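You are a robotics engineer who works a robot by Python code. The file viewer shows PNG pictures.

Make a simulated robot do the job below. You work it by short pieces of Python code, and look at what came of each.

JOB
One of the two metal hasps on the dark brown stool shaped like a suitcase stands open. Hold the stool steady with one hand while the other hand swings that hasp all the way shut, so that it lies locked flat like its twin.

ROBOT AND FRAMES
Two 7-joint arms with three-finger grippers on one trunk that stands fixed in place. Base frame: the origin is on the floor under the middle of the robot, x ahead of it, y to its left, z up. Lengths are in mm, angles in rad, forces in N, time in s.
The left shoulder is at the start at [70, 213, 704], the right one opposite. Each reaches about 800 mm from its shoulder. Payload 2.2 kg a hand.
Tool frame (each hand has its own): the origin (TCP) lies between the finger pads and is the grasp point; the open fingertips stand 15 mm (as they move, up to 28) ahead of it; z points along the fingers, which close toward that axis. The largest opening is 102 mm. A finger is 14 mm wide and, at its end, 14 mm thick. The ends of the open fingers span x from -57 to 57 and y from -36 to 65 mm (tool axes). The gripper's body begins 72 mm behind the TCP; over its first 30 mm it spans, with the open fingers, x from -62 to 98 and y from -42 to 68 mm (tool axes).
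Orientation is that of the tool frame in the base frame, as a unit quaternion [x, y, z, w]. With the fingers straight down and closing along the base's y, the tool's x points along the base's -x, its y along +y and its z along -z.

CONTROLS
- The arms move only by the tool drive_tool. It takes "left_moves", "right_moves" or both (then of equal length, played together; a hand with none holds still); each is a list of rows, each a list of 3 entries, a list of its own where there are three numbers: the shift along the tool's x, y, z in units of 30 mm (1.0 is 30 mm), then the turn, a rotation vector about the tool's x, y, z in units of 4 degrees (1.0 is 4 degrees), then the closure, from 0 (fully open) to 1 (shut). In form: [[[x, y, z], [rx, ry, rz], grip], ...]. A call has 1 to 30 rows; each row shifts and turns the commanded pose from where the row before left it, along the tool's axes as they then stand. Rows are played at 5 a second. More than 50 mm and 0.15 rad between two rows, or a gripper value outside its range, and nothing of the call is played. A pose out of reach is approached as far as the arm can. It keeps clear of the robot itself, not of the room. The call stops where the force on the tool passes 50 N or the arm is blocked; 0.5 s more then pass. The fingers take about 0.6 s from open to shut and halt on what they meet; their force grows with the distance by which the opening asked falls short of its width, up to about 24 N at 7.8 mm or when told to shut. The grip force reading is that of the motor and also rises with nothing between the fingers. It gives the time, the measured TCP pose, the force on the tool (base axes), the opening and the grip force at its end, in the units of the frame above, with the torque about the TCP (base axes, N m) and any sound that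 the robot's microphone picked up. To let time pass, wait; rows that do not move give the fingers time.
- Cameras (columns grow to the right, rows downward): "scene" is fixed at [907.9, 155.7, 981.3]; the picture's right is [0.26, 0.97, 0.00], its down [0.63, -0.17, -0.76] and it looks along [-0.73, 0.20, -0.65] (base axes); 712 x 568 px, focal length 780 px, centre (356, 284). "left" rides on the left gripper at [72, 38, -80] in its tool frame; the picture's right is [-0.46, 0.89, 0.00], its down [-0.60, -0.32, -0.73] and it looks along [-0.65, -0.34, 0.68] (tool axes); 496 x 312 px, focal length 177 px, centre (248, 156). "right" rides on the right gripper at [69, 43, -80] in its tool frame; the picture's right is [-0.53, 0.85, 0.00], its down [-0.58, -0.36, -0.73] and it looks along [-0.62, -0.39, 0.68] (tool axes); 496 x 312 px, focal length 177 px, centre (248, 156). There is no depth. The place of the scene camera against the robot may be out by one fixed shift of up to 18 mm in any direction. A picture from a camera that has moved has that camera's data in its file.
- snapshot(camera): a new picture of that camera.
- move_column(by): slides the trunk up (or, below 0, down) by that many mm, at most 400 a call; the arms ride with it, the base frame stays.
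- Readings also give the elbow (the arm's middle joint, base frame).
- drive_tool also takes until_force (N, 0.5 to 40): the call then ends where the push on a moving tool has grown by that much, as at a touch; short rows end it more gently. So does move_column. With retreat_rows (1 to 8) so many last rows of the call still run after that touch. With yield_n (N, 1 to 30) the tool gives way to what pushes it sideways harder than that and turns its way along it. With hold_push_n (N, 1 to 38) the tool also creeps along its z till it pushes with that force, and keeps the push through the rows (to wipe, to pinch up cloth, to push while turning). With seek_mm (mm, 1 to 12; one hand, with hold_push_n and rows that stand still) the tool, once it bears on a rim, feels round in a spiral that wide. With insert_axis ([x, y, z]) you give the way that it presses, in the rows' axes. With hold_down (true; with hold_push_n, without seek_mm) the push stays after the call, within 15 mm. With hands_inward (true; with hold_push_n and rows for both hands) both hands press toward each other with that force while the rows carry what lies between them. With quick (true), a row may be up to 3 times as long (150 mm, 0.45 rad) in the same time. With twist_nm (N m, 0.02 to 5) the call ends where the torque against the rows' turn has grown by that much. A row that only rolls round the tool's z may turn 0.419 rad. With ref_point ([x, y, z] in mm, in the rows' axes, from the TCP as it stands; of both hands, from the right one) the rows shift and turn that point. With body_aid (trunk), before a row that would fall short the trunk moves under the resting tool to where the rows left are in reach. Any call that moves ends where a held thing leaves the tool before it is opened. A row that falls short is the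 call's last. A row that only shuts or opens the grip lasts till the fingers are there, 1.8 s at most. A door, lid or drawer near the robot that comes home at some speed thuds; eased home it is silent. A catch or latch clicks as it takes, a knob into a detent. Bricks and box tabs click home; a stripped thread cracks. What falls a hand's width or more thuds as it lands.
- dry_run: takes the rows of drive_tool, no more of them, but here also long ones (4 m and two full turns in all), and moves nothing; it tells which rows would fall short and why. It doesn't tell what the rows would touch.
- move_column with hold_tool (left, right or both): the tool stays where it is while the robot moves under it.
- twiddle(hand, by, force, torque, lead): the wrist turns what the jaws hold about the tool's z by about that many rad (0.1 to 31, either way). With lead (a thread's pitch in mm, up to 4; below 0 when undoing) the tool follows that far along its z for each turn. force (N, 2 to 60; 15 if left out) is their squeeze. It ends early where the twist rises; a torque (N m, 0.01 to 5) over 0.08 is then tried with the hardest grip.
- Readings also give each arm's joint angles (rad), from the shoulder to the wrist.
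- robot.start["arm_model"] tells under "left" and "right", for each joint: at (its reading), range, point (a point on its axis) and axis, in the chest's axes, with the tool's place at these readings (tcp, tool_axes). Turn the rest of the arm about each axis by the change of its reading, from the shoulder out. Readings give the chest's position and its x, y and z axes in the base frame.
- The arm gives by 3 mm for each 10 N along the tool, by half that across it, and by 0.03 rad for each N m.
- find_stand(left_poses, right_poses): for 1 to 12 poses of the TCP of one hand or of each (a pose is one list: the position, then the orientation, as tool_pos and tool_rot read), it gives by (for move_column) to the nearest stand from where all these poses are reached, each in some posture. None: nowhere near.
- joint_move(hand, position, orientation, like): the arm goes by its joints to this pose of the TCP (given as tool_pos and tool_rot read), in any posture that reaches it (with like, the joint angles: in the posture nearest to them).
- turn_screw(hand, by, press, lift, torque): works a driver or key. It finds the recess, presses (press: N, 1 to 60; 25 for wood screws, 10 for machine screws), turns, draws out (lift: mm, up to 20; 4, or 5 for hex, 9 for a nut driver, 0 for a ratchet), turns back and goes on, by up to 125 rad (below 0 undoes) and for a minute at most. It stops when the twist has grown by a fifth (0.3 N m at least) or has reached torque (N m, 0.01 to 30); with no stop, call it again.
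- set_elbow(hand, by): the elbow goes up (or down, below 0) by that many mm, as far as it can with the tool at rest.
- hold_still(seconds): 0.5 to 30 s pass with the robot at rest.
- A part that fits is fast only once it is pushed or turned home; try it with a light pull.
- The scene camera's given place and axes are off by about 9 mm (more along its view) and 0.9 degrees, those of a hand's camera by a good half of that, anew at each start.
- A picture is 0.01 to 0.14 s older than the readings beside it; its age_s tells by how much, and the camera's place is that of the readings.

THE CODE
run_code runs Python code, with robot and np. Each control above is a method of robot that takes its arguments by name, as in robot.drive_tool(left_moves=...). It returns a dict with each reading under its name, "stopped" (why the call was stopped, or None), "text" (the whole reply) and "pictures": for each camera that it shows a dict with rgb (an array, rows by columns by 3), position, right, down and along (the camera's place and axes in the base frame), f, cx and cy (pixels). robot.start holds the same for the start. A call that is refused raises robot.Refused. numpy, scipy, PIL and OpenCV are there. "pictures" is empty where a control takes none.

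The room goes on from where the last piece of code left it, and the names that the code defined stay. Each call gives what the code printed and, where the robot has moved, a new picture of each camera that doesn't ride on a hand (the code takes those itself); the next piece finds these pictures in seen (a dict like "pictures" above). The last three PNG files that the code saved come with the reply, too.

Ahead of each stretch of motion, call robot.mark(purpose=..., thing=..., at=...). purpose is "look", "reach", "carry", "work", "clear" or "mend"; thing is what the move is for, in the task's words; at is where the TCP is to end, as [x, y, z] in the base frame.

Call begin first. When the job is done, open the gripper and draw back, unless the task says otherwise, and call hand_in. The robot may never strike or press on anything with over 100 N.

Request:
begin()

```text
The code runs in /workdir/runs/start0.
t: 0.0
left_tool_pos: [319.8, 331.0, 617.0]
left_tool_rot: [0.0, 1.0, 0.0, 0.001]
left_ft_force: [-0.6, 0.5, 1.0]
left_torque: [0.0, 0.0, -0.02]
left_finger_gap: 100.2
left_gripper_force: 0.0
left_joint angles: [0.038, 1.913, 0.271, 2.239, -1.114, 1.59, -2.428]
left_elbow: [92.4, 493.8, 812.4]
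right_tool_pos: [469.1, 92.8, 637.3]
right_tool_rot: [0.001, 1.0, 0.0, 0.001]
right_ft_force: [-0.3, 0.0, -0.9]
right_torque: [0.02, -0.01, -0.01]
right_finger_gap: 99.9
right_gripper_force: 0.0
right_joint angles: [1.848, -0.099, -1.445, 1.11, -1.365, 1.777, -1.892]
right_elbow: [353.0, -155.4, 788.1]
trunk travel left (down, up): [-241.0, 699.0]
chest position: [0.0, -0.5, 703.9]
chest axes: [[1.0, 0.0, 0.0], [0.0, 1.0, 0.0], [0.0, 0.0, 1.0]]
at 0 s; pictures: scene
```

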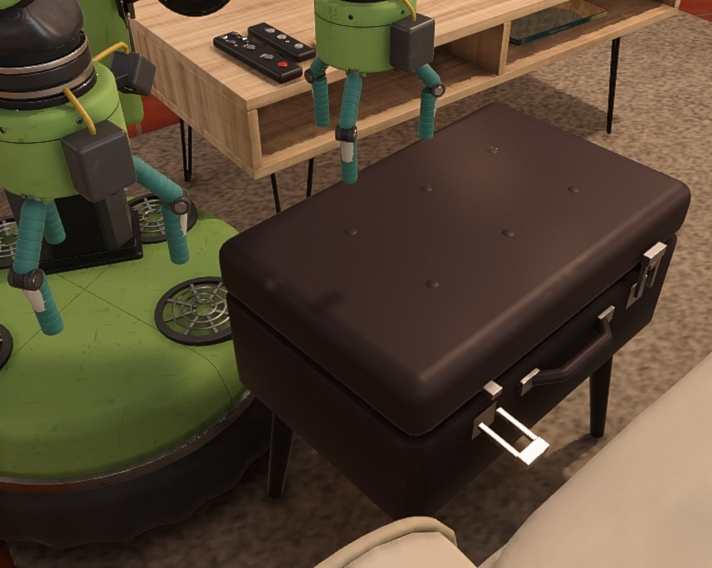

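```python
from PIL import Image
import json
print({k:(v if k not in('pictures','text') else None) for k,v in robot.start.items()})
pics={}
for c in ['scene','left','right']:
    r=robot.snapshot(camera=c)
    p=r['pictures'][c]; pics[c]=p
    print(c,{k:v for k,v in p.items() if k!='rgb'})
    im=Image.fromarray(p['rgb'])
    im.resize((im.width*2,im.height*2),Image.LANCZOS).save(f'{c}0.png')
```

```text
{'stopped': None, 'text': None, 't': 0.0, 'left_tool_pos': [319.8, 331.0, 617.0], 'left_tool_rot': [0.0, 1.0, 0.0, 0.001], 'left_ft_force': [-0.6, 0.5, 1.0], 'left_torque': [0.0, 0.0, -0.02], 'left_finger_gap': 100.2, 'left_gripper_force': 0.0, 'left_joint angles': [0.038, 1.913, 0.271, 2.239, -1.114, 1.59, -2.428], 'left_elbow': [92.4, 493.8, 812.4], 'right_tool_pos': [469.1, 92.8, 637.3], 'right_tool_rot': [0.001, 1.0, 0.0, 0.001], 'right_ft_force': [-0.3, 0.0, -0.9], 'right_torque': [0.02, -0.01, -0.01], 'right_finger_gap': 99.9, 'right_gripper_force': 0.0, 'right_joint angles': [1.848, -0.099, -1.445, 1.11, -1.365, 1.777, -1.892], 'right_elbow': [353.0, -155.4, 788.1], 'trunk travel left (down, up)': [-241.0, 699.0], 'chest position': [0.0, -0.5, 703.9], 'chest axes': [[1.0, 0.0, 0.0], [0.0, 1.0, 0.0], [0.0, 0.0, 1.0]], 'pictures': None, 'arm_model': {'left': {'at': [0.03875, 1.91271, 0.27053, 2.23926, -1.113, 1.58965, -2.42828], 'range': [[-1.15192, 2.96706], [-0.40143, 2.56563], [-2.56563, 2.56563], [0.03491, 2.51327], [-2.86234, 2.86234], [-2.00713, 2.00713], [-3.00197, 3.00197]], 'point': [[70.0, 146.2, 0.0], [70.0, 213.3, 0.0], [68.8, 298.5, 30.3], [93.5, 494.8, 109.3], [177.5, 456.2, 123.7], [320.7, 332.4, 127.3], [320.7, 332.4, 72.3]], 'axis': [[0.0, -1.0, 0.0], [0.9993, 0.0, 0.0387], [0.013, -0.9421, -0.3351], [0.3021, 0.3231, -0.8969], [-0.7561, 0.6542, -0.019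], [0.6543, 0.7562, 0.0], [-0.0001, 0.0, 1.0]], 'slides': [False, False, False, False, False, False, False], 'tcp': [320.7, 332.4, -86.2], 'tool_axes': [[-1.0, 0.0, -0.0001], [0.0, 1.0, 0.0], [0.0001, 0.0, -1.0]]}, 'right': {'at': [1.8483, -0.09983, -1.44461, 1.11003, -1.36397, 1.77622, -1.89194], 'range': [[-1.15192, 2.96706], [-0.40143, 2.56563], [-2.56563, 2.56563], [0.03491, 2.51327], [-2.86234, 2.86234], [-2.00713, 2.00713], [-3.00197, 3.00197]], 'point': [[70.0, -146.2, 0.0], [70.0, -213.3, 0.0], [156.6, -204.3, 24.7], [354.9, -154.9, 84.9], [408.8, -82.2, 109.0], [467.4, 93.6, 147.9], [467.5, 93.6, 92.9]], 'axis': [[0.0, -1.0, 0.0], [0.2739, 0.0, -0.9618], [0.957, 0.0997, 0.2725], [-0.2596, -0.1252, 0.9576], [0.3095, 0.9285, 0.2053], [-0.9486, 0.3166, -0.0014], [0.0018, 0.0009, -1.0]], 'slides': [False, False, False, False, False, False, False], 'tcp': [467.7, 93.8, -65.6], 'tool_axes': [[-1.0, 0.0009, -0.0018], [0.0009, 1.0, 0.0009], [0.0018, 0.0009, -1.0]]}}}
scene {'position': array([907.9, 155.7, 981.3]), 'right': array([0.259 , 0.9659, 0.    ]), 'down': array([ 0.6301, -0.1689, -0.7579]), 'along': array([-0.7321,  0.1963, -0.6523]), 'f': 780.3, 'cx': 356.0, 'cy': 284.0, 'age_s': 0.096}
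left {'position': array([250.1, 370.4, 699.2]), 'right': array([ 4.648e-01,  8.853e-01, -5.000e-04]), 'down': array([ 0.6043, -0.3169,  0.731 ]), 'along': array([ 0.6471, -0.3401, -0.6825]), 'f': 176.9, 'cx': 248.0, 'cy': 156.0, 'age_s': 0.051}
right {'position': array([398.5, 137.1, 718.6]), 'right': array([0.5353, 0.8446, 0.0015]), 'down': array([ 0.5741, -0.3652,  0.7328]), 'along': array([ 0.6195, -0.3914, -0.6804]), 'f': 176.9, 'cx': 248.0, 'cy': 156.0, 'age_s': 0.025}
at 0 s; pictures: scene0.png, left0.png, right0.png
```

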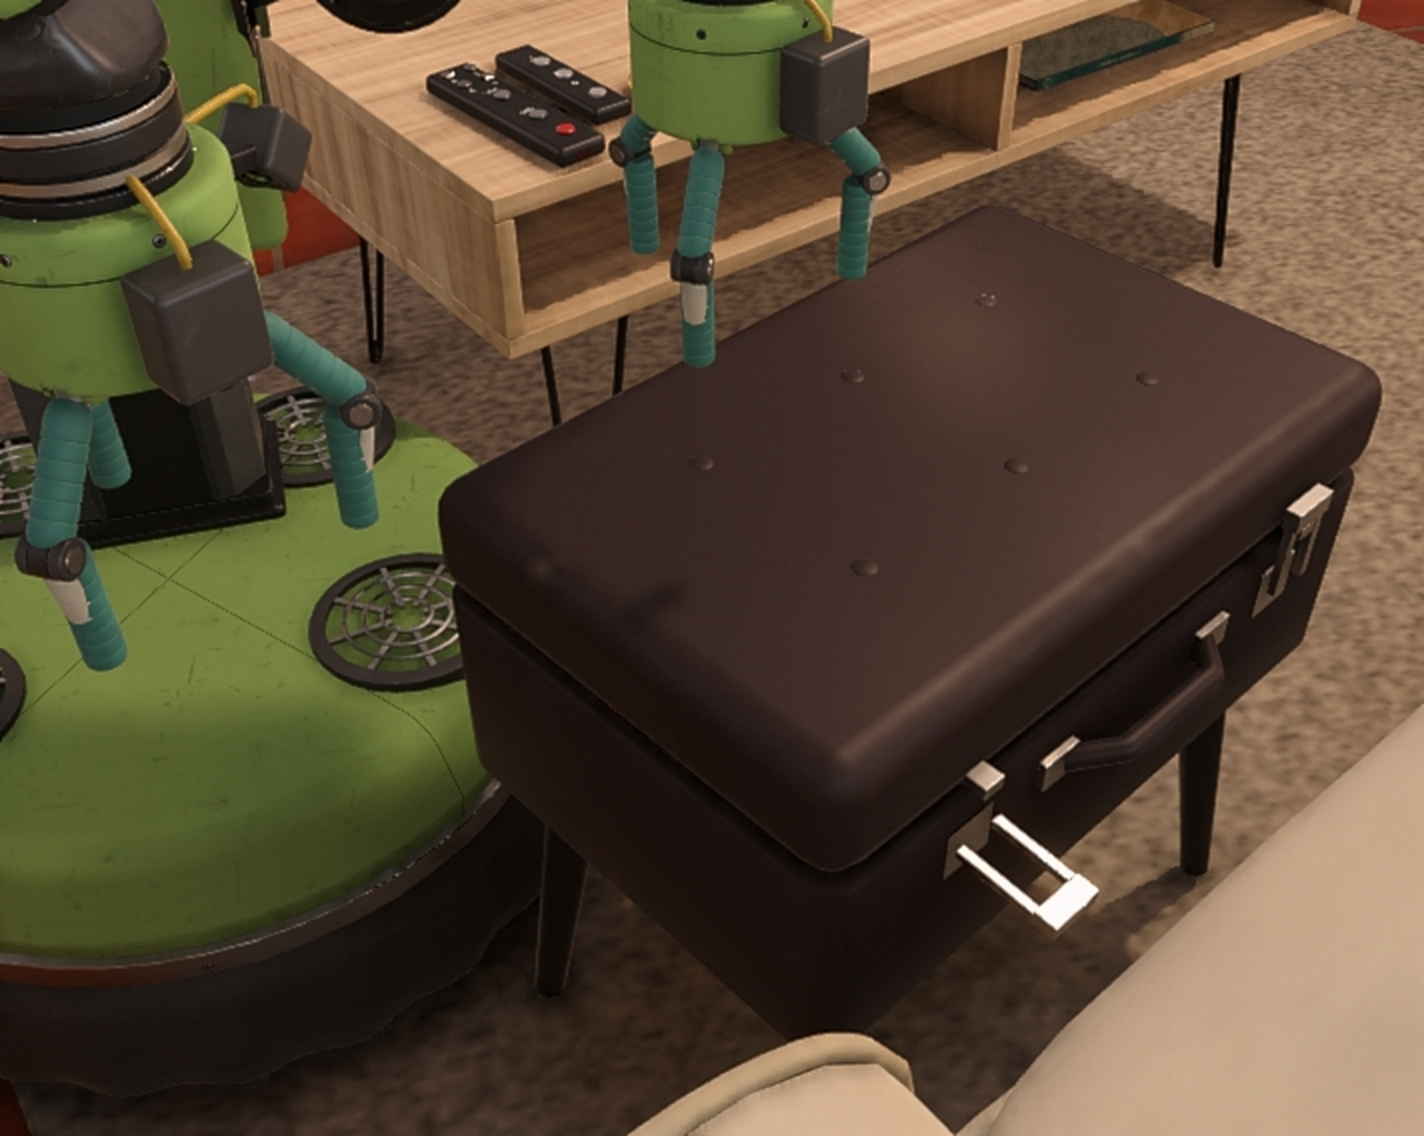

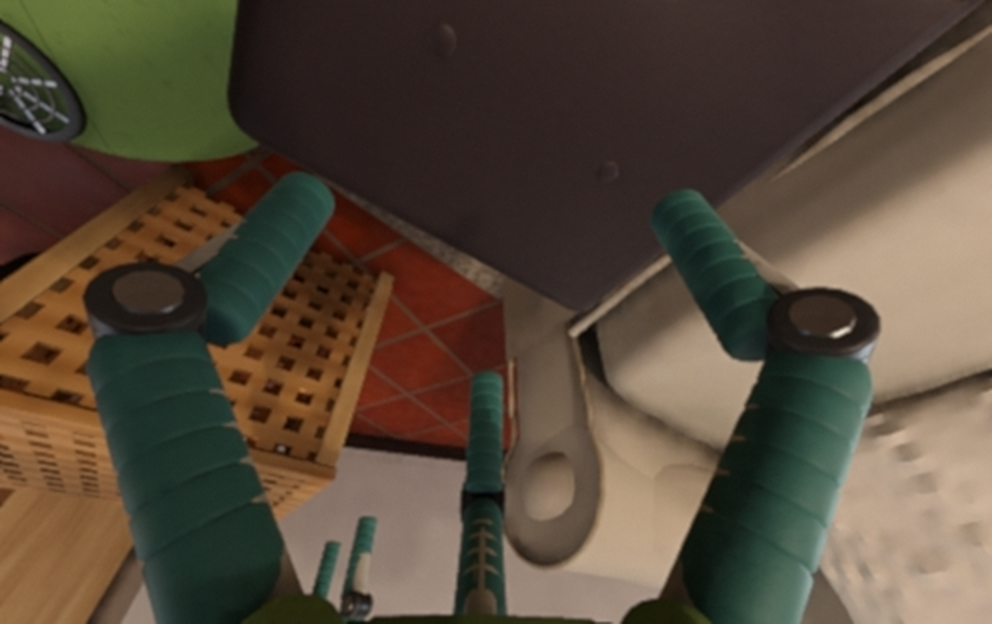

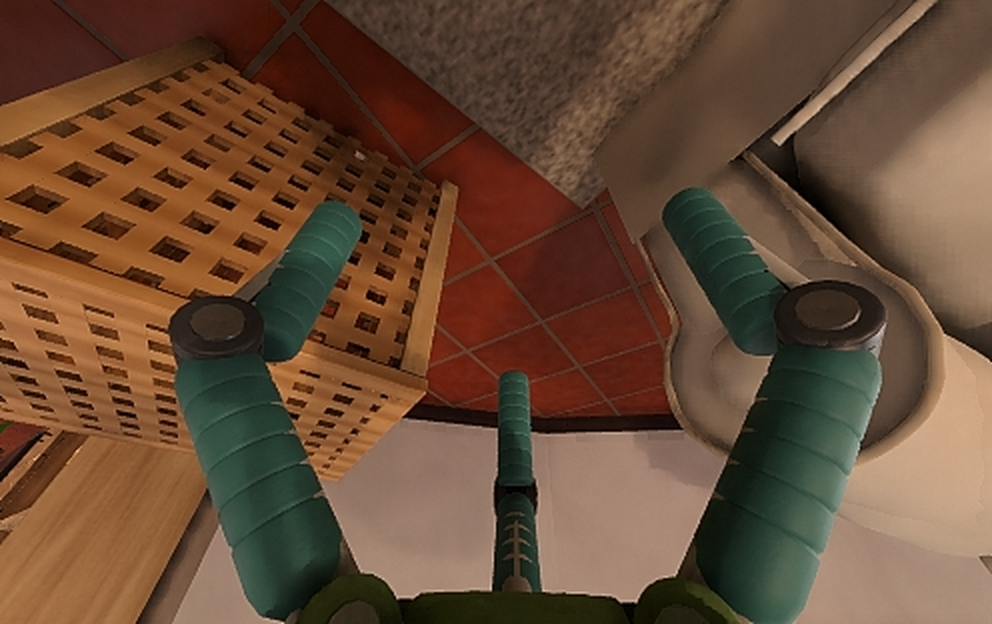

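```python
def ray(p,u,v):
    d=p['along']+p['right']*(u-p['cx'])/p['f']+p['down']*(v-p['cy'])/p['f']
    return np.array(p['position'],float),d/np.linalg.norm(d)
def tri(*obs):
    A=np.zeros((3,3));b=np.zeros(3);R=[]
    for p,u,v in obs:
        o,d=ray(p,u,v);M=np.eye(3)-np.outer(d,d);A+=M;b+=M@o;R.append((o,M))
    x=np.linalg.solve(A,b)
    return x.round(1),[round(np.linalg.norm(M@(x-o)),1) for o,M in R]
def onz(p,u,v,z):
    o,d=ray(p,u,v);return o+d*(z-o[2])/d[2]
def proj(p,x):
    d=np.array(x,float)-p['position'];w=d@p['along']
    return np.array([p['cx']+p['f']*(d@p['right'])/w,p['cy']+p['f']*(d@p['down'])/w])
def crop(p,box,s,name,gam=1.0):
    a=p['rgb'].astype(float)/255
    im=Image.fromarray((a**gam*255).astype(np.uint8)).crop(box)
    im.resize((im.width*s,im.height*s),Image.BICUBIC).save(name)
S=pics['scene'];L=pics['left']
print(tri((S,351,231.5),(L,222,20)))
print(tri((S,432,284),(L,304,85.5)))
crop(S,(450,360,570,480),8,'h1.png',0.7)
crop(S,(590,220,700,330),8,'h2.png',0.7)
crop(S,(200,80,712,568),2,'h3.png',0.5)
for uv in [(275,497),(597.5,436)]: print(onz(S,*uv,0))
```

```text
(array([268.3, 326.6, 483.8]), [np.float64(4.8), np.float64(4.8)])
(array([370.3, 380.9, 485.2]), [np.float64(4.2), np.float64(4.2)])
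[237.48644724 212.72487245   0.        ]
[258.71986669 722.86441742   0.        ]
at 0 s; pictures: h1.png, h2.png, h3.png
```

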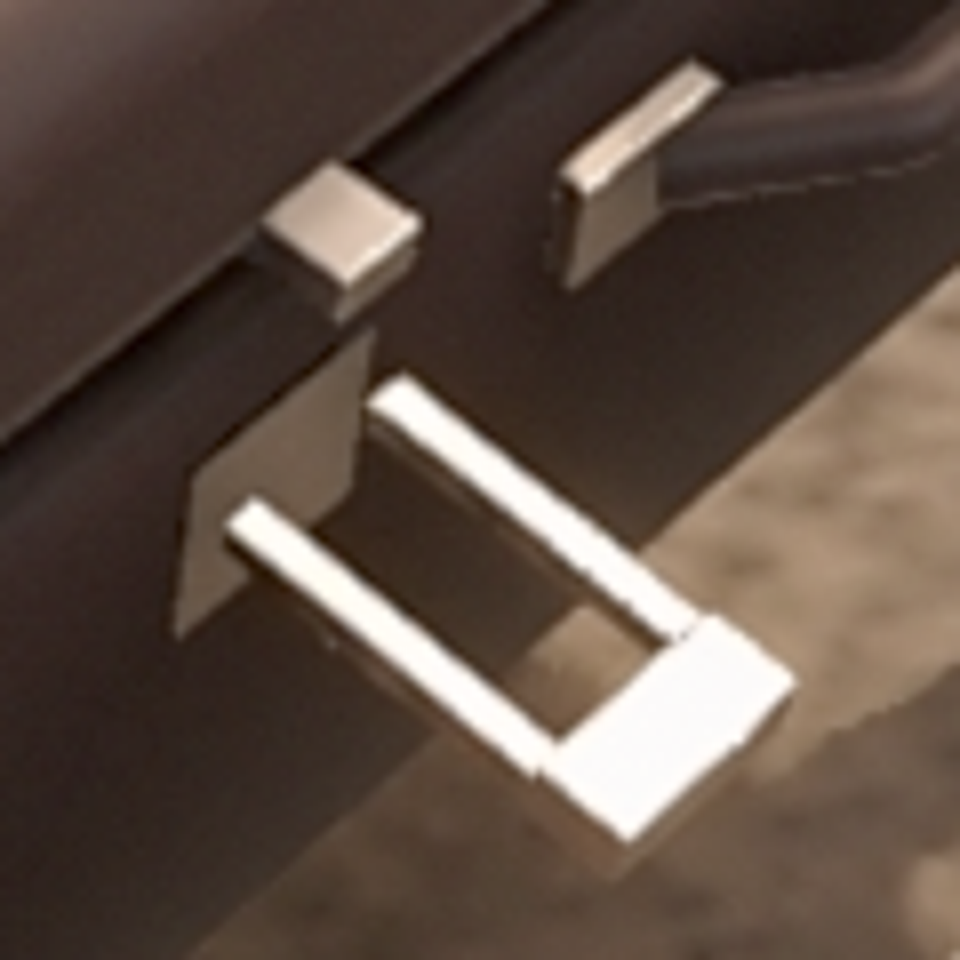

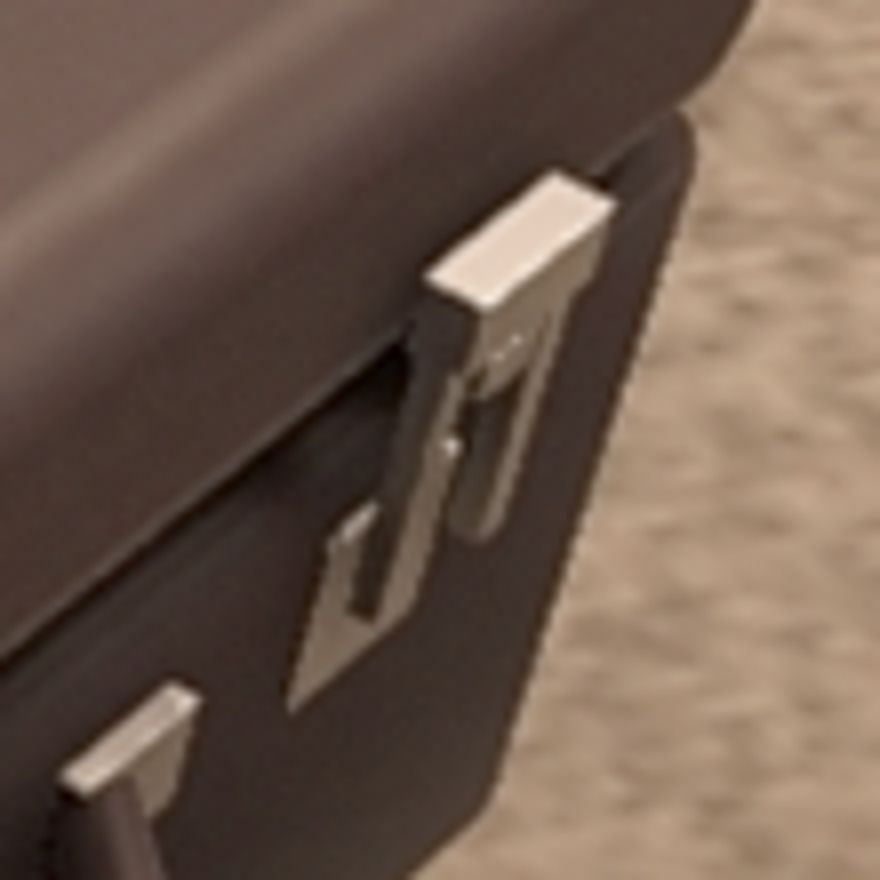

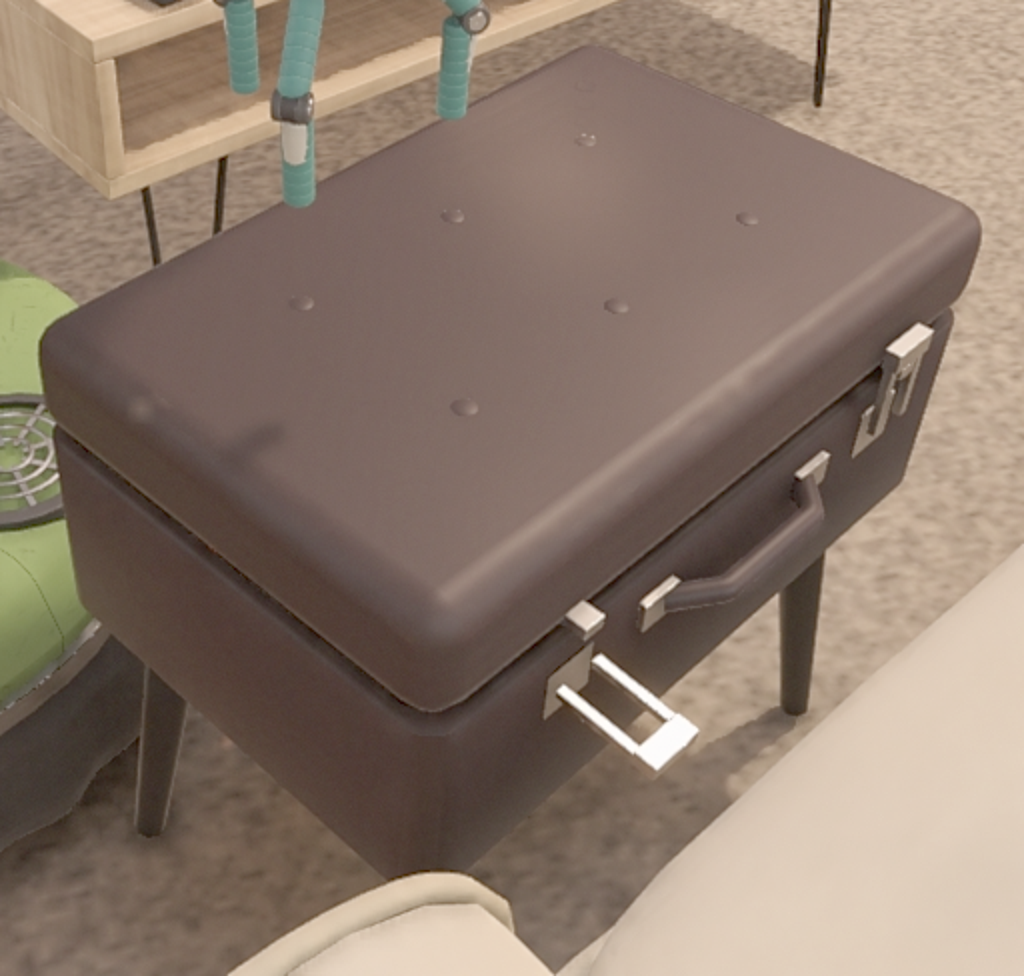

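```python
from scipy.spatial.transform import Rotation as Rot
from PIL import ImageDraw
st=robot.start
def tips(pos,q,r=58,z=15):
    R=Rot.from_quat(q).as_matrix()
    return [np.array(pos)+R@np.array([r*np.cos(a),r*np.sin(a),z]) for a in np.radians([90,210,330])]
def overlay(p,pts,box,s,name,gam=1.0,lines=()):
    a=p['rgb'].astype(float)/255
    im=Image.fromarray((a**gam*255).astype(np.uint8)).crop(box)
    im=im.resize((im.width*s,im.height*s),Image.BICUBIC);d=ImageDraw.Draw(im)
    f=lambda x:tuple((proj(p,x)-box[:2])*s)
    for x in pts:
        u,v=f(x);d.ellipse((u-3,v-3,u+3,v+3),fill='red')
    for l in lines: d.line([f(x) for x in l],fill='yellow')
    im.save(name)
T=tips(st['left_tool_pos'],st['left_tool_rot'])+tips(st['right_tool_pos'],st['right_tool_rot'])
for t in T: print(t.round(1),proj(S,t).round(1))
overlay(S,T,(0,80,480,360),3,'o1.png')
overlay(L,T,(0,0,496,312),3,'o2.png',0.7)
overlay(pics['right'],T[3:],(0,0,496,312),3,'o3.png',0.7)
```

```text
[319.8 389.  602. ] [434.7 152. ]
[370.1 302.  602.1] [358.3 195.2]
[269.6 302.  601.9] [330.8 137.7]
[469.2 150.8 622.3] [189.4 279.1]
[519.3  63.7 622.4] [ 60.6 350.6]
[418.8  63.9 622.2] [ 63.4 256.2]
at 0 s; pictures: o1.png, o2.png, o3.png
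```

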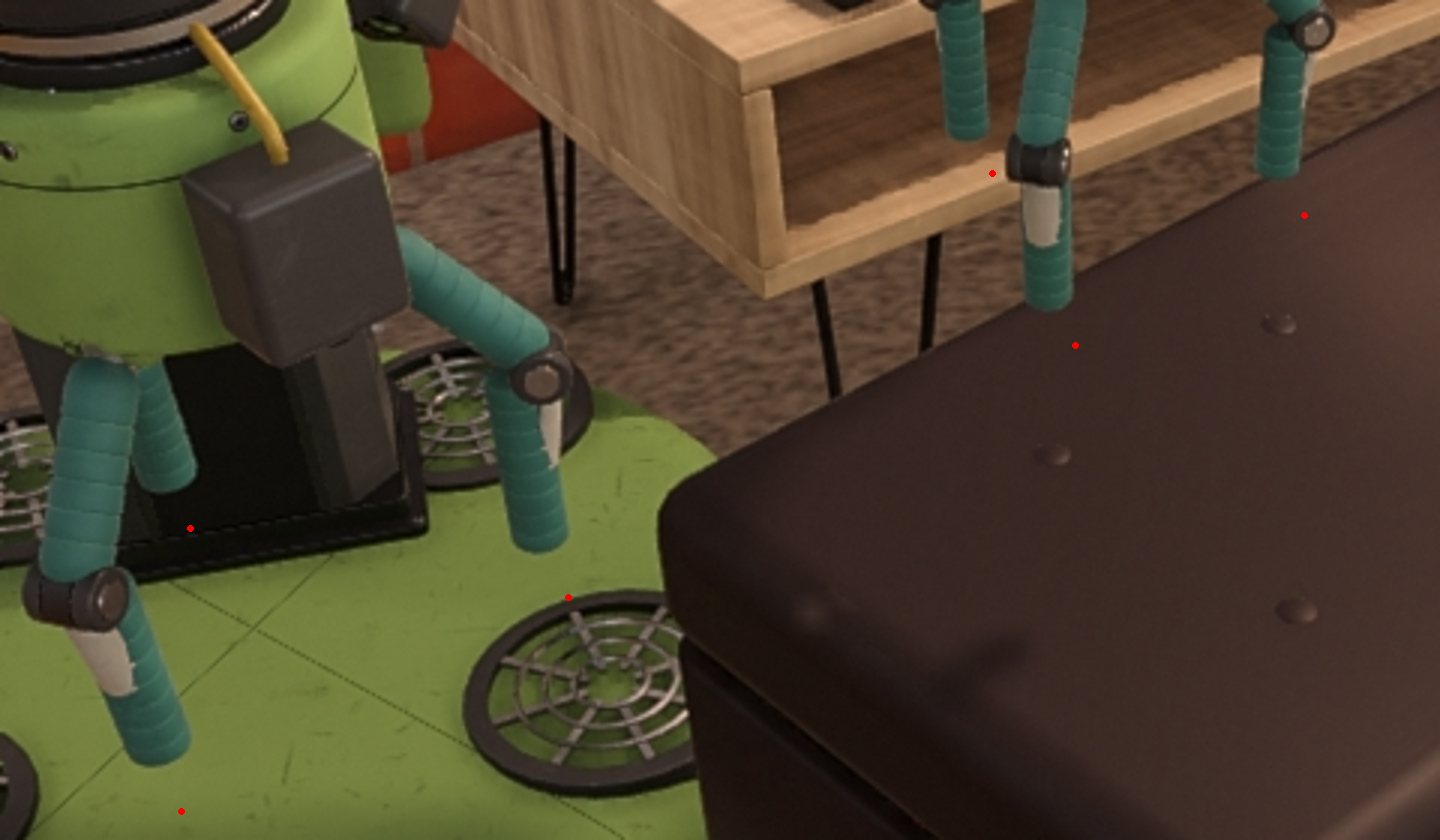

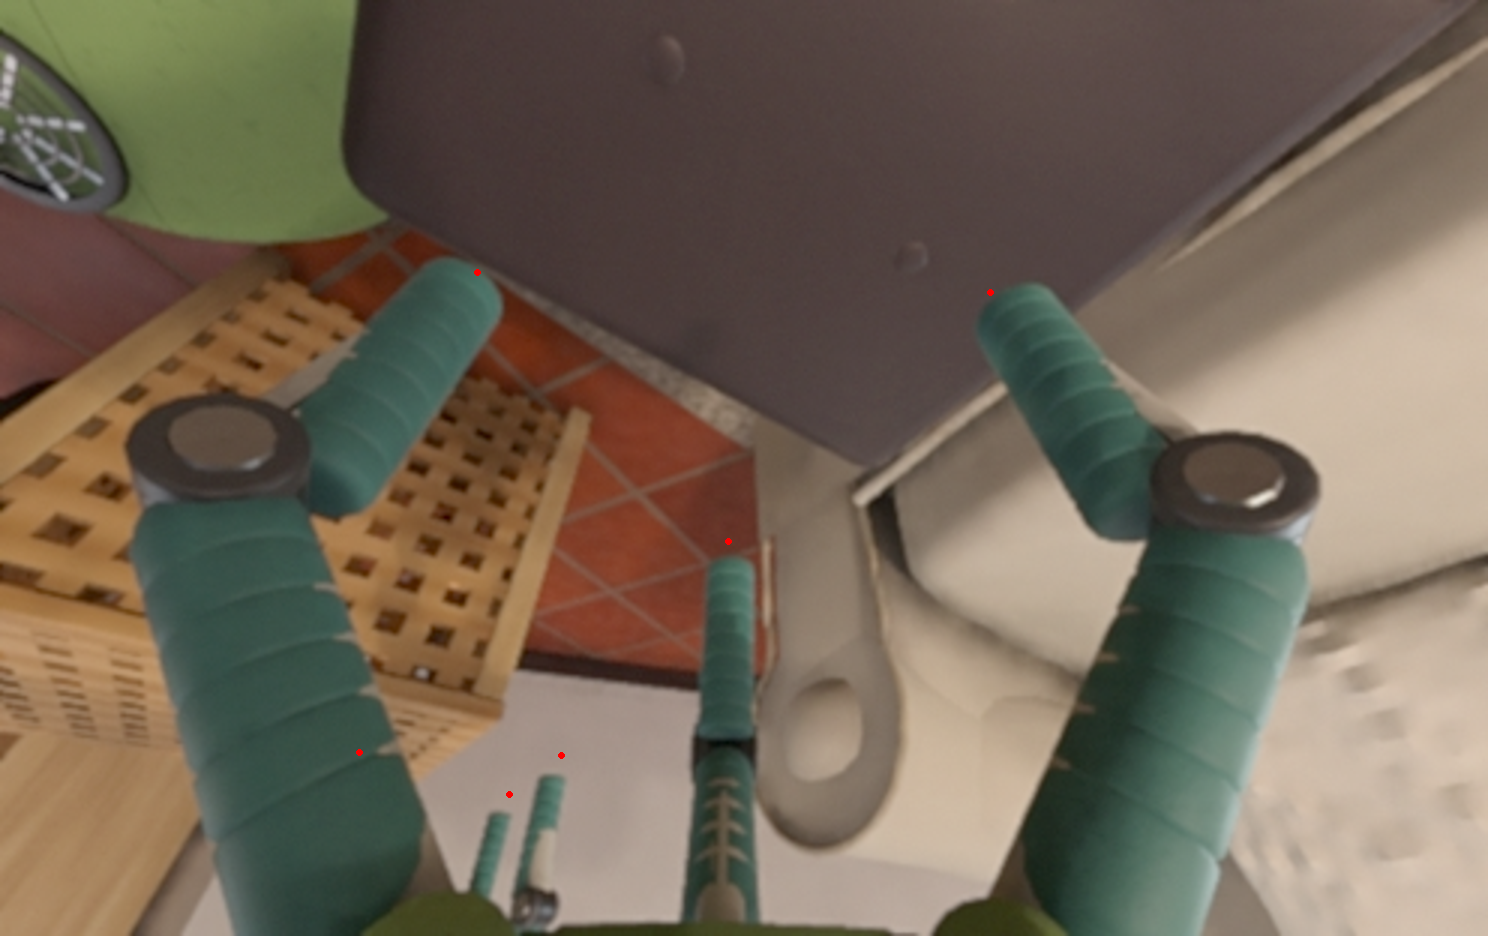

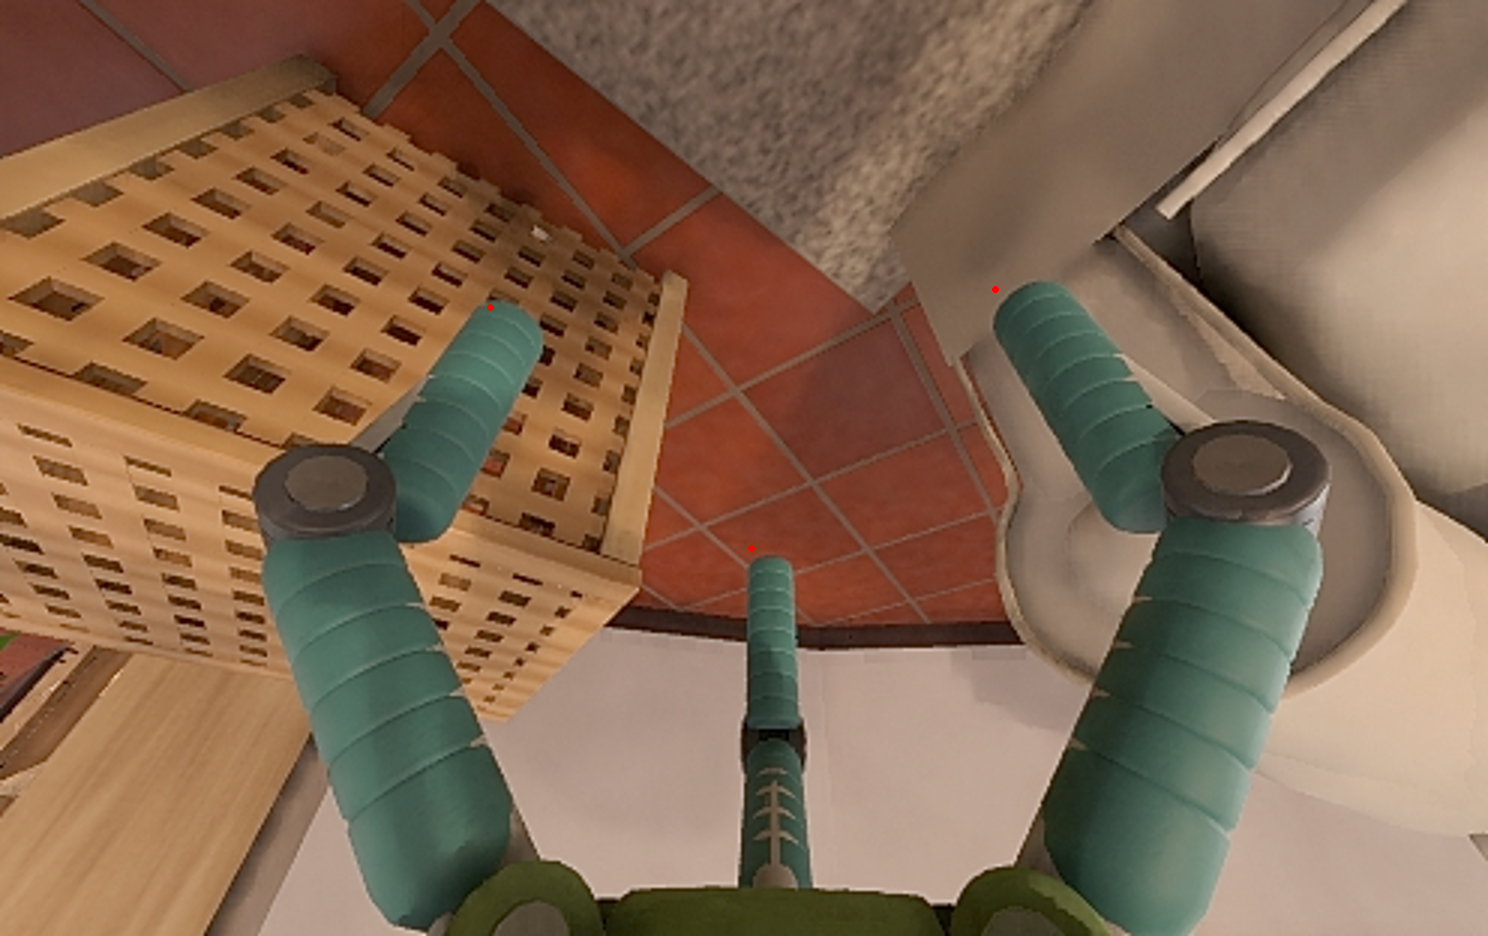

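```python
crop(S,(330,130,590,310),5,'b1.png',0.6)
crop(L,(180,0,360,180),6,'b2.png',0.6)
crop(S,(290,340,712,568),3,'b3.png',0.8)
```

```text
at 0 s; pictures: b1.png, b2.png, b3.png
```

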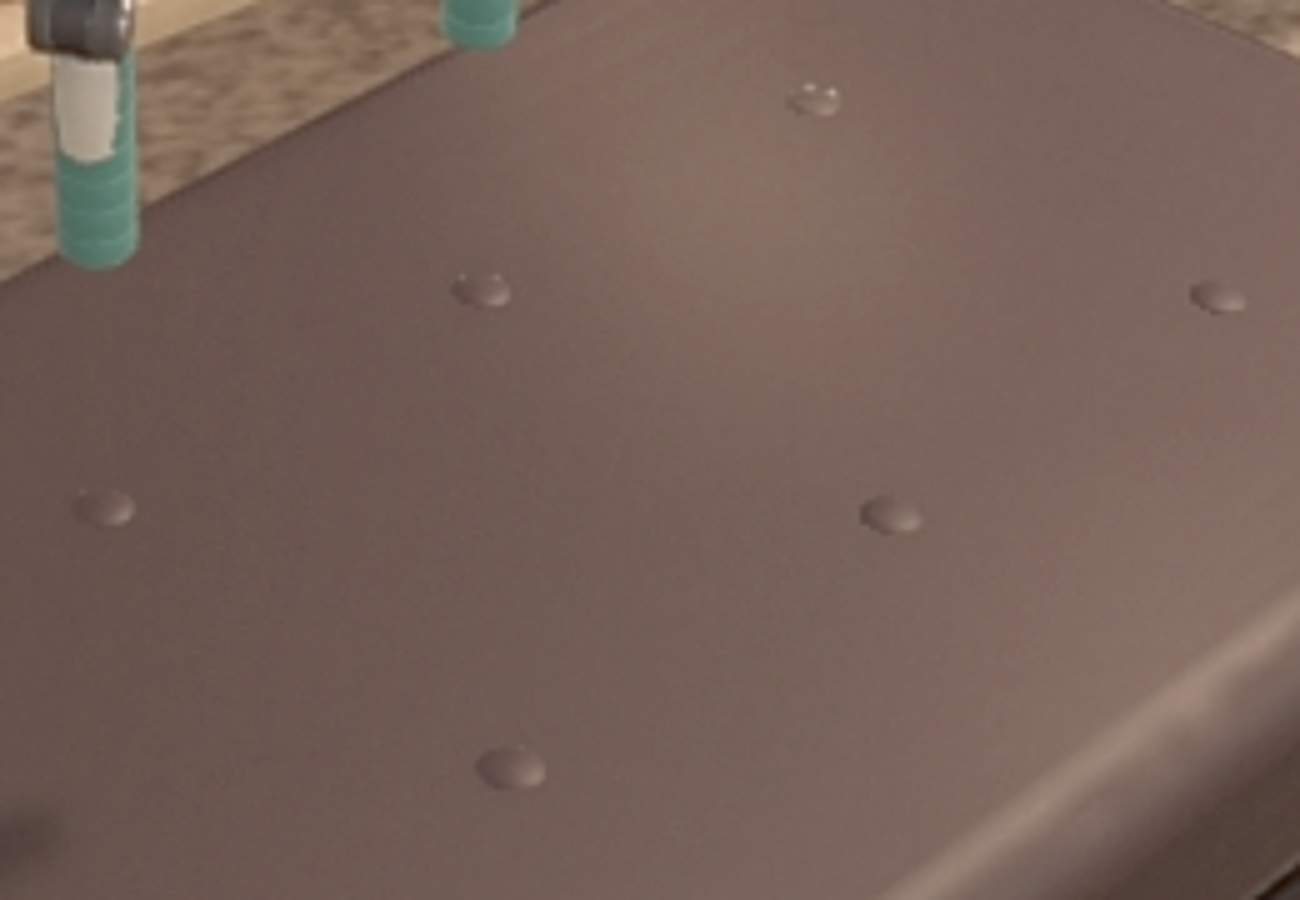

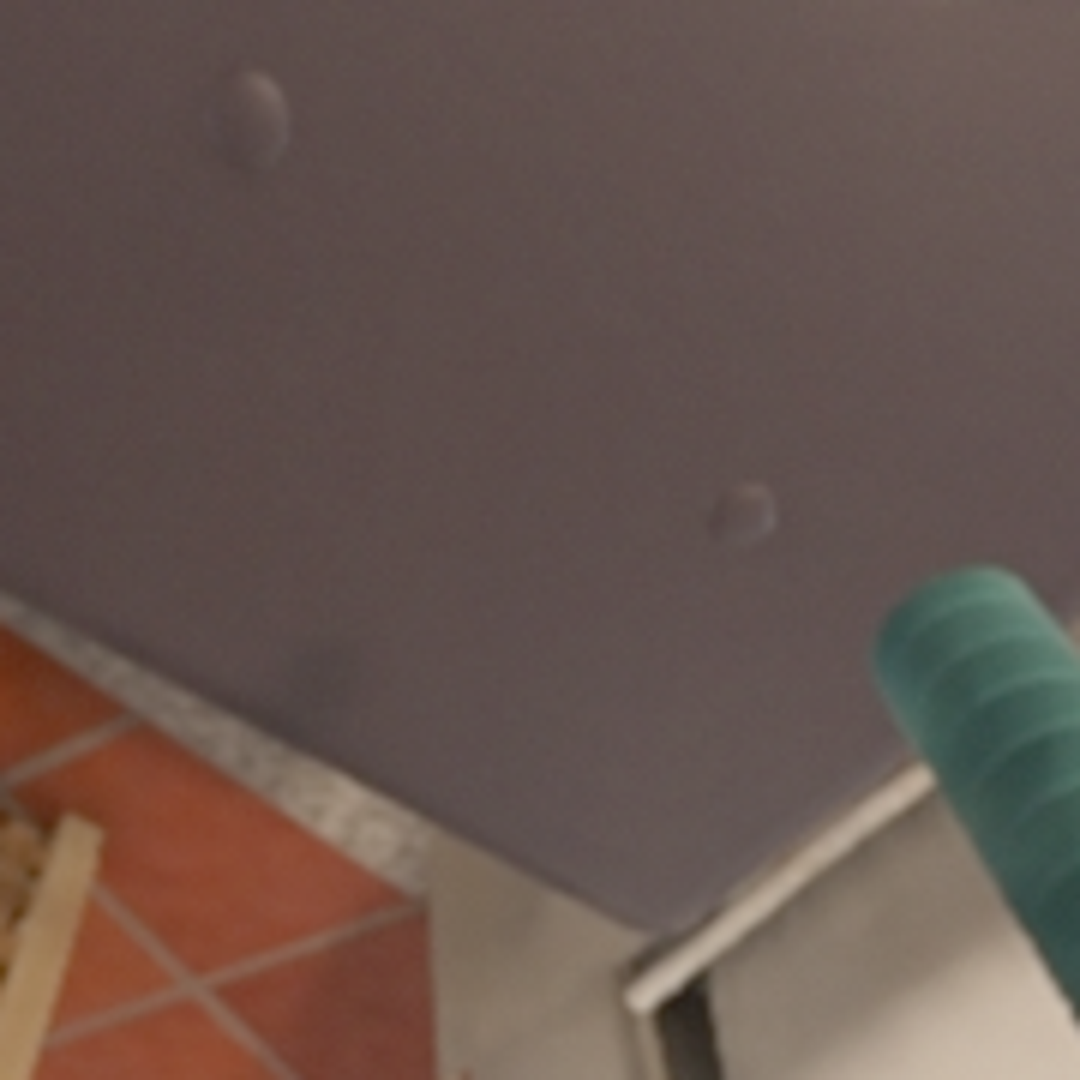

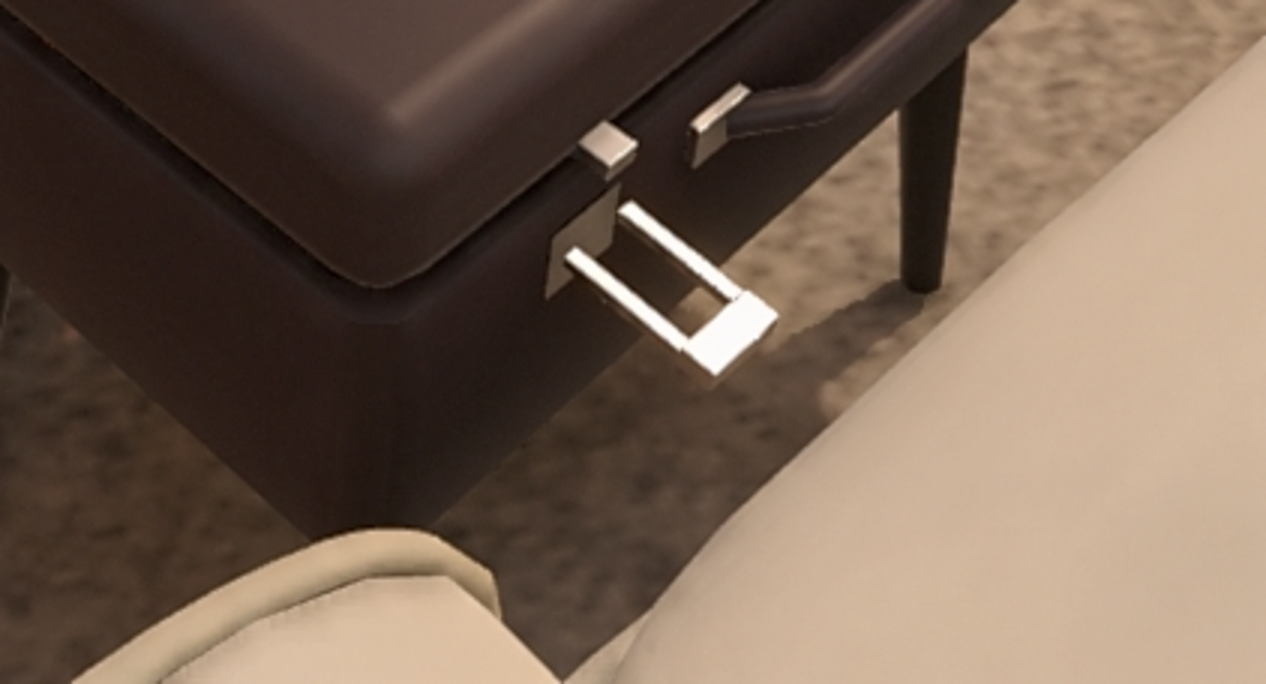

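```python
from scipy.optimize import least_squares
h1=lambda u,v:(450+u/8,360+v/8); h2=lambda u,v:(590+u/8,220+v/8)
P0=dict(cx=265,cy=460,zt=480,yaw=0.49,a=58,b=120,D=160,th=160,pw=18,pz1=-90,pz0=-120,
        hn=168,hz=-105,hw=17,hl=65,hr=0,ht=7,ang=1.57,eb=17,kn=175,kw=8,kz=-62,kz0=-70,gt0=70,gt1=100,gn=165,gz=-100,fr=58,fz=14)
for c in 'SLR':
    for k in ['x','y','z','rx','ry','rz']: P0[c+k]=0.
keys=list(P0)
def frame(P):
    n=np.array([np.cos(P['yaw']),np.sin(P['yaw']),0]);t=np.array([-n[1],n[0],0]);o=np.array([P['cx'],P['cy'],P['zt']])
    return o,n,t
def W(P,a,b,c):
    o,n,t=frame(P);return o+a*n+b*t+np.array([0,0,c])
def H(P,side,ang,l,w,th):  # l along the hasp, th toward its outer face
    return W(P,P['hn']+l*np.sin(ang)+th*np.cos(ang),side*P['th']+w,P['hz']+l*np.cos(ang)-th*np.sin(ang))
def cam(P,c,p,q=None):
    dp=np.array([P[c+k] for k in 'xyz']);rv=np.array([P[c+k] for k in ['rx','ry','rz']])
    if q is not None:
        R=Rot.from_quat(q);dp=R.apply(dp);rv=R.apply(rv)
    R=Rot.from_rotvec(rv);o=dict(p);o['position']=p['position']+dp
    for k in ['right','down','along']:o[k]=R.apply(p[k])
    return o
views={'S':('S',S,None),'L0':('L',L,st['left_tool_rot']),'R0':('R',pics['right'],st['right_tool_rot'])}
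obs=[]
def ob(v,uv,f,s=0.5):obs.append((v,np.array(uv,float),f,s))
for (i,j),uv in {(-1,-1):(351,231.6),(-1,0):(426.4,188),(-1,1):(493,150),(1,-1):(432.2,283.6),(1,0):(508.2,233),(1,1):(573.6,189.4)}.items():
    ob('S',uv,lambda P,i=i,j=j:W(P,i*P['a'],j*P['b'],1))
ob('L0',(221.7,20),lambda P:W(P,-P['a'],-P['b'],1),0.8);ob('L0',(303.8,85.8),lambda P:W(P,P['a'],-P['b'],1),0.8)
for uv,s,w,z in [(h1(193,473),-1,-1,'pz1'),(h1(177,640),-1,-1,'pz0'),(h1(375,325),-1,1,'pz1'),(h1(352,495),-1,1,'pz0'),(h2(333,545),1,-1,'pz1'),(h2(289,714),1,-1,'pz0')]:
    ob('S',uv,lambda P,s=s,w=w,z=z:W(P,P['D'],s*P['th']+w*P['pw'],P[z]))
for uv,w,z in [(h1(423,222),1,'kz'),(h1(347,285),-1,'kz'),(h1(338,322),-1,'kz0')]:
    ob('S',uv,lambda P,w=w,z=z:W(P,P['kn'],-P['th']+w*P['kw'],P[z]))
for uv,w,k in [(h2(427,277),-1,-1),(h2(556,172),1,-1),(h2(616,204),1,1),(h2(484,308),-1,1)]:
    ob('S',uv,lambda P,w=w,k=k:H(P,1,0,P['hl'],w*P['hw'],k*P['ht']))
for uv,w,e in [(h1(630,842),-1,0),(h1(797,682),1,0),(h1(541,768),-1,1),(h1(716,615),1,1)]:
    ob('S',uv,lambda P,w=w,e=e:H(P,-1,P['ang'],P['hl']-e*P['eb'],w*P['hw'],-P['ht']))
for uv,w in [(h1(226,523),-1),(h1(403,375),1)]:
    ob('S',uv,lambda P,w=w:H(P,-1,P['ang'],P['hr'],w*P['hw'],-P['ht']))
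ob('S',h2(375,622),lambda P:H(P,1,0,P['hr'],-P['hw'],P['ht']),1.5)
ob('S',h2(350,608),lambda P:H(P,1,0,P['hr'],-P['hw'],-P['ht']),1.5)
for uv,s,k in [(h1(583,195),-1,'gt1'),(h1(722,82),-1,'gt0'),(h2(83,798),1,'gt0'),(h2(201,700),1,'gt1')]:
    ob('S',uv,lambda P,s=s,k=k:W(P,P['gn'],s*P[k],P['gz']))
tl=lambda P,i:tips(st['left_tool_pos'],st['left_tool_rot'],P['fr'],P['fz'])[i]
tr=lambda P,i:tips(st['right_tool_pos'],st['right_tool_rot'],P['fr'],P['fz'])[i]
for i,uv in enumerate([(425.7,136.2),(349.5,180),(322.3,124)]):ob('S',uv,lambda P,i=i:tl(P,i),1)
for i,uv in enumerate([(180,259.3),(53,329.3),(56,239.5)]):ob('S',uv,lambda P,i=i:tr(P,i),1.2)
for i,uv in enumerate([(1010/3,305/3),(730/3,562/3),(467/3,283/3)]):ob('L0',uv,lambda P,i=i:tl(P,i),2)
for i,uv in enumerate([(1026/3,303/3),(771/3,561/3),(512/3,322/3)]):ob('R0',uv,lambda P,i=i:tr(P,i),2)
ob('L0',(552/3,777/3),lambda P:tr(P,0),1);ob('L0',(499/3,815/3),lambda P:tr(P,1),1)
extra=[]
def res(x):
    P=dict(zip(keys,x));C={k:cam(P,*v) for k,v in views.items()};r=[]
    for v,uv,f,s in obs:r+=list((proj(C[v],f(P))-uv)/s)
    for c,sp,sr in [('S',12,0.012),('L',3.5,0.008),('R',3.5,0.008)]:
        r+=[P[c+k]/sp for k in 'xyz']+[P[c+k]/sr for k in ['rx','ry','rz']]
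    r+=[(P['fr']-57.3)/1,(P['fz']-14.5)/1,P['hr']/4]+[e(P) for e in extra]
    return np.array(r)
def fit(P):
    s=least_squares(res,[P[k] for k in keys],x_scale='jac');cov=np.linalg.pinv(s.jac.T@s.jac)
    print('cost',s.cost,len(s.fun));print({k:(round(float(v),3),round(float(np.sqrt(cov[i,i])),3)) for i,(k,v) in enumerate(zip(keys,s.x))})
    print(s.fun.round(1));return dict(zip(keys,s.x))
P=fit(P0)
print('hinge',H(P,-1,0,0,0,0),'tip',H(P,-1,P['ang'],P['hl'],0,0),frame(P))
```

```text
cost 16.004982697262157 115
{'cx': (266.61, 1.296), 'cy': (461.855, 1.061), 'zt': (468.33, 1.564), 'yaw': (0.491, 0.004), 'a': (59.574, 0.343), 'b': (119.964, 0.618), 'D': (157.047, 0.739), 'th': (140.429, 0.573), 'pw': (17.193, 0.29), 'pz1': (-90.773, 0.912), 'pz0': (-123.581, 0.998), 'hn': (163.025, 0.685), 'hz': (-100.185, 0.85), 'hw': (16.83, 0.212), 'hl': (60.179, 0.537), 'hr': (-1.049, 0.495), 'ht': (4.505, 0.268), 'ang': (1.631, 0.013), 'eb': (12.909, 0.463), 'kn': (167.255, 0.778), 'kw': (7.207, 0.382), 'kz': (-55.44, 0.88), 'kz0': (-62.117, 1.092), 'gt0': (55.357, 0.544), 'gt1': (84.509, 0.596), 'gn': (160.029, 0.746), 'gz': (-94.44, 0.862), 'fr': (57.839, 0.405), 'fz': (13.789, 0.937), 'Sx': (15.763, 2.416), 'Sy': (6.782, 3.399), 'Sz': (-4.319, 2.842), 'Srx': (-0.009, 0.004), 'Sry': (-0.0, 0.003), 'Srz': (-0.001, 0.004), 'Lx': (-1.739, 0.992), 'Ly': (-2.274, 1.011), 'Lz': (6.096, 1.498), 'Lrx': (-0.003, 0.005), 'Lry': (0.009, 0.006), 'Lrz': (-0.007, 0.004), 'Rx': (3.001, 1.288), 'Ry': (-3.46, 1.236), 'Rz': (2.241, 1.7), 'Rrx': (0.001, 0.008), 'Rry': (0.003, 0.008), 'Rrz': (0.003, 0.007)}
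[-0.6 -0.5  0.5  0.1 -0.3  0.6  0.2 -0.1  0.1 -0.   0.3 -0.1  0.2  0.3
 -0.6 -0.4  1.   0.2 -0.9  0.4  0.3 -0.1 -0.9 -0.5  0.9  0.4 -0.4 -0.3
 -0.1 -0.1 -0.3  0.   0.4  0.1  0.3 -0.  -0.1  0.7 -0.8 -0.3  0.5 -0.4
 -0.5 -0.2  0.9 -0.3 -0.1  0.9 -0.5 -0.2  0.5 -0.3 -0.  -0.   0.9  1.
 -1.6 -0.3  0.2  0.4 -0.  -0.3  0.1 -0.1 -0.2 -0.  -0.5  0.5 -0.4 -1.
  0.4 -0.2  0.1  0.9 -0.2  0.2  0.4 -0.2  0.2  0.4 -0.1 -0.1 -0.4 -0.1
 -0.1 -0.  -0.4 -0.2 -0.  -0.   0.5 -0.1  0.3 -0.4  1.3  0.6 -0.4 -0.7
 -0.  -0.1 -0.5 -0.6  1.7 -0.4  1.2 -0.9  0.9 -1.   0.6  0.1  0.3  0.3
  0.5 -0.7 -0.3]
hinge [476.58198787 414.85396269 368.14481859] tip [529.55880533 443.16965464 364.51215791] (array([266.60987105, 461.85468416, 468.33027892]), array([0.88192823, 0.4713837 , 0.        ]), array([-0.4713837 ,  0.88192823,  0.        ]))
at 0 s; pictures: none, as the robot has not moved
```

```python
C={k:cam(P,*v) for k,v in views.items()}
def toS(x):
    o,n,t=frame(P);d=np.array(x)-o;return np.array([d@n,d@t,x[2]]).round(0)
for nm,a,b in [('piping end',(860,500),(1165,212)),('arm inner corner',(852,488),(1115,230)),('arm outer piping start',(768,540),(958,360)),('rug corner',(752,450),(875,312)),('basket corner',(500,715),(640,590))]:
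    x,e=tri((C['L0'],a[0]/3,a[1]/3),(C['R0'],b[0]/3,b[1]/3));print(nm,x,e,toS(x))
def onn(p,u,v,nn):
    o,n,t=frame(P);a,d=ray(p,u,v);return a+d*(nn-(a-o)@n)/(d@n)
for nn in [340,370,400,430]:
    print('n',nn)
    print(' R',[toS(onn(C['R0'],u/3,v/3,nn)) for u,v in [(958,360),(1012,490),(1000,580),(1080,685),(1300,685),(1415,520),(1360,410),(1115,230)]])
    print(' L',[toS(onn(C['L0'],u/3,v/3,nn)) for u,v in [(768,540),(757,780),(820,848),(880,810),(903,700),(860,510)]])
    print(' S',[toS(onn(C['S'],290+u/3,340+v/3,nn)) for u,v in [(75,680),(200,600),(380,530),(490,570),(500,615)]])
for z in [400,450,500]:
    print(z,[toS(onz(C['S'],290+u/3,340+v/3,z)) for u,v in [(620,680),(720,525),(950,315),(1266,35)]])
```

```text
piping end [656.4 287.3 360.5] [np.float64(2.1), np.float64(2.1)] [ 261. -338.  360.]
arm inner corner [684.7 275.1 316.8] [np.float64(1.2), np.float64(1.2)] [ 281. -362.  317.]
arm outer piping start [755.2 143.2 296.7] [np.float64(1.8), np.float64(1.8)] [ 281. -511.  297.]
rug corner [852.6  72.3  10.7] [np.float64(0.5), np.float64(0.5)] [ 333. -620.   11.]
basket corner [ 677.4 -153.   487.7] [np.float64(3.8), np.float64(3.8)] [  72. -736.  488.]
n 340
 R [array([ 340., -540.,  223.]), array([ 340., -545.,  411.]), array([ 340., -587.,  480.]), array([ 340., -558.,  577.]), array([ 340., -450.,  613.]), array([ 340., -370.,  560.]), array([ 340., -351.,  498.]), array([ 340., -364.,  245.])]
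 L [array([ 340., -590.,  224.]), array([ 340., -626.,  535.]), array([ 340., -528.,  609.]), array([ 340., -447.,  592.]), array([ 340., -399.,  514.]), array([ 340., -407.,  288.])]
 S [array([ 340., -501.,  760.]), array([ 340., -484.,  755.]), array([ 340., -455.,  737.]), array([ 340., -432.,  703.]), array([ 340., -428.,  688.])]
n 370
 R [array([ 370., -555.,  184.]), array([ 370., -560.,  387.]), array([ 370., -605.,  461.]), array([ 370., -574.,  566.]), array([ 370., -457.,  604.]), array([ 370., -371.,  548.]), array([ 370., -352.,  481.]), array([ 370., -365.,  208.])]
 L [array([ 370., -629.,  188.]), array([ 370., -668.,  523.]), array([ 370., -562.,  603.]), array([ 370., -475.,  584.]), array([ 370., -424.,  500.]), array([ 370., -432.,  258.])]
 S [array([ 370., -523.,  826.]), array([ 370., -511.,  823.]), array([ 370., -491.,  810.]), array([ 370., -475.,  787.]), array([ 370., -473.,  776.])]
n 400
 R [array([ 400., -570.,  145.]), array([ 400., -576.,  362.]), array([ 400., -624.,  442.]), array([ 400., -591.,  555.]), array([ 400., -465.,  596.]), array([ 400., -373.,  536.]), array([ 400., -352.,  464.]), array([ 400., -366.,  171.])]
 L [array([ 400., -668.,  153.]), array([ 400., -710.,  511.]), array([ 400., -597.,  596.]), array([ 400., -503.,  576.]), array([ 400., -448.,  487.]), array([ 400., -457.,  227.])]
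 S [array([ 400., -545.,  892.]), array([ 400., -539.,  890.]), array([ 400., -527.,  883.]), array([ 400., -519.,  870.]), array([ 400., -517.,  864.])]
n 430
 R [array([ 430., -585.,  106.]), array([ 430., -591.,  338.]), array([ 430., -643.,  424.]), array([ 430., -607.,  544.]), array([ 430., -473.,  588.]), array([ 430., -374.,  524.]), array([ 430., -352.,  447.]), array([ 430., -367.,  134.])]
 L [array([ 430., -707.,  118.]), array([ 430., -751.,  499.]), array([ 430., -631.,  590.]), array([ 430., -531.,  569.]), array([ 430., -473.,  473.]), array([ 430., -482.,  197.])]
 S [array([ 430., -568.,  959.]), array([ 430., -566.,  958.]), array([ 430., -564.,  957.]), array([ 430., -562.,  954.]), array([ 430., -561.,  952.])]
400 [array([ 277., -275.,  400.]), array([ 266., -218.,  400.]), array([ 270., -109.,  400.]), array([277.,  70., 400.])]
450 [array([ 291., -301.,  450.]), array([ 281., -249.,  450.]), array([ 284., -149.,  450.]), array([291.,  14., 450.])]
500 [array([ 305., -327.,  500.]), array([ 296., -280.,  500.]), array([ 299., -190.,  500.]), array([305., -42., 500.])]
at 0 s; pictures: none, as the robot has not moved
```

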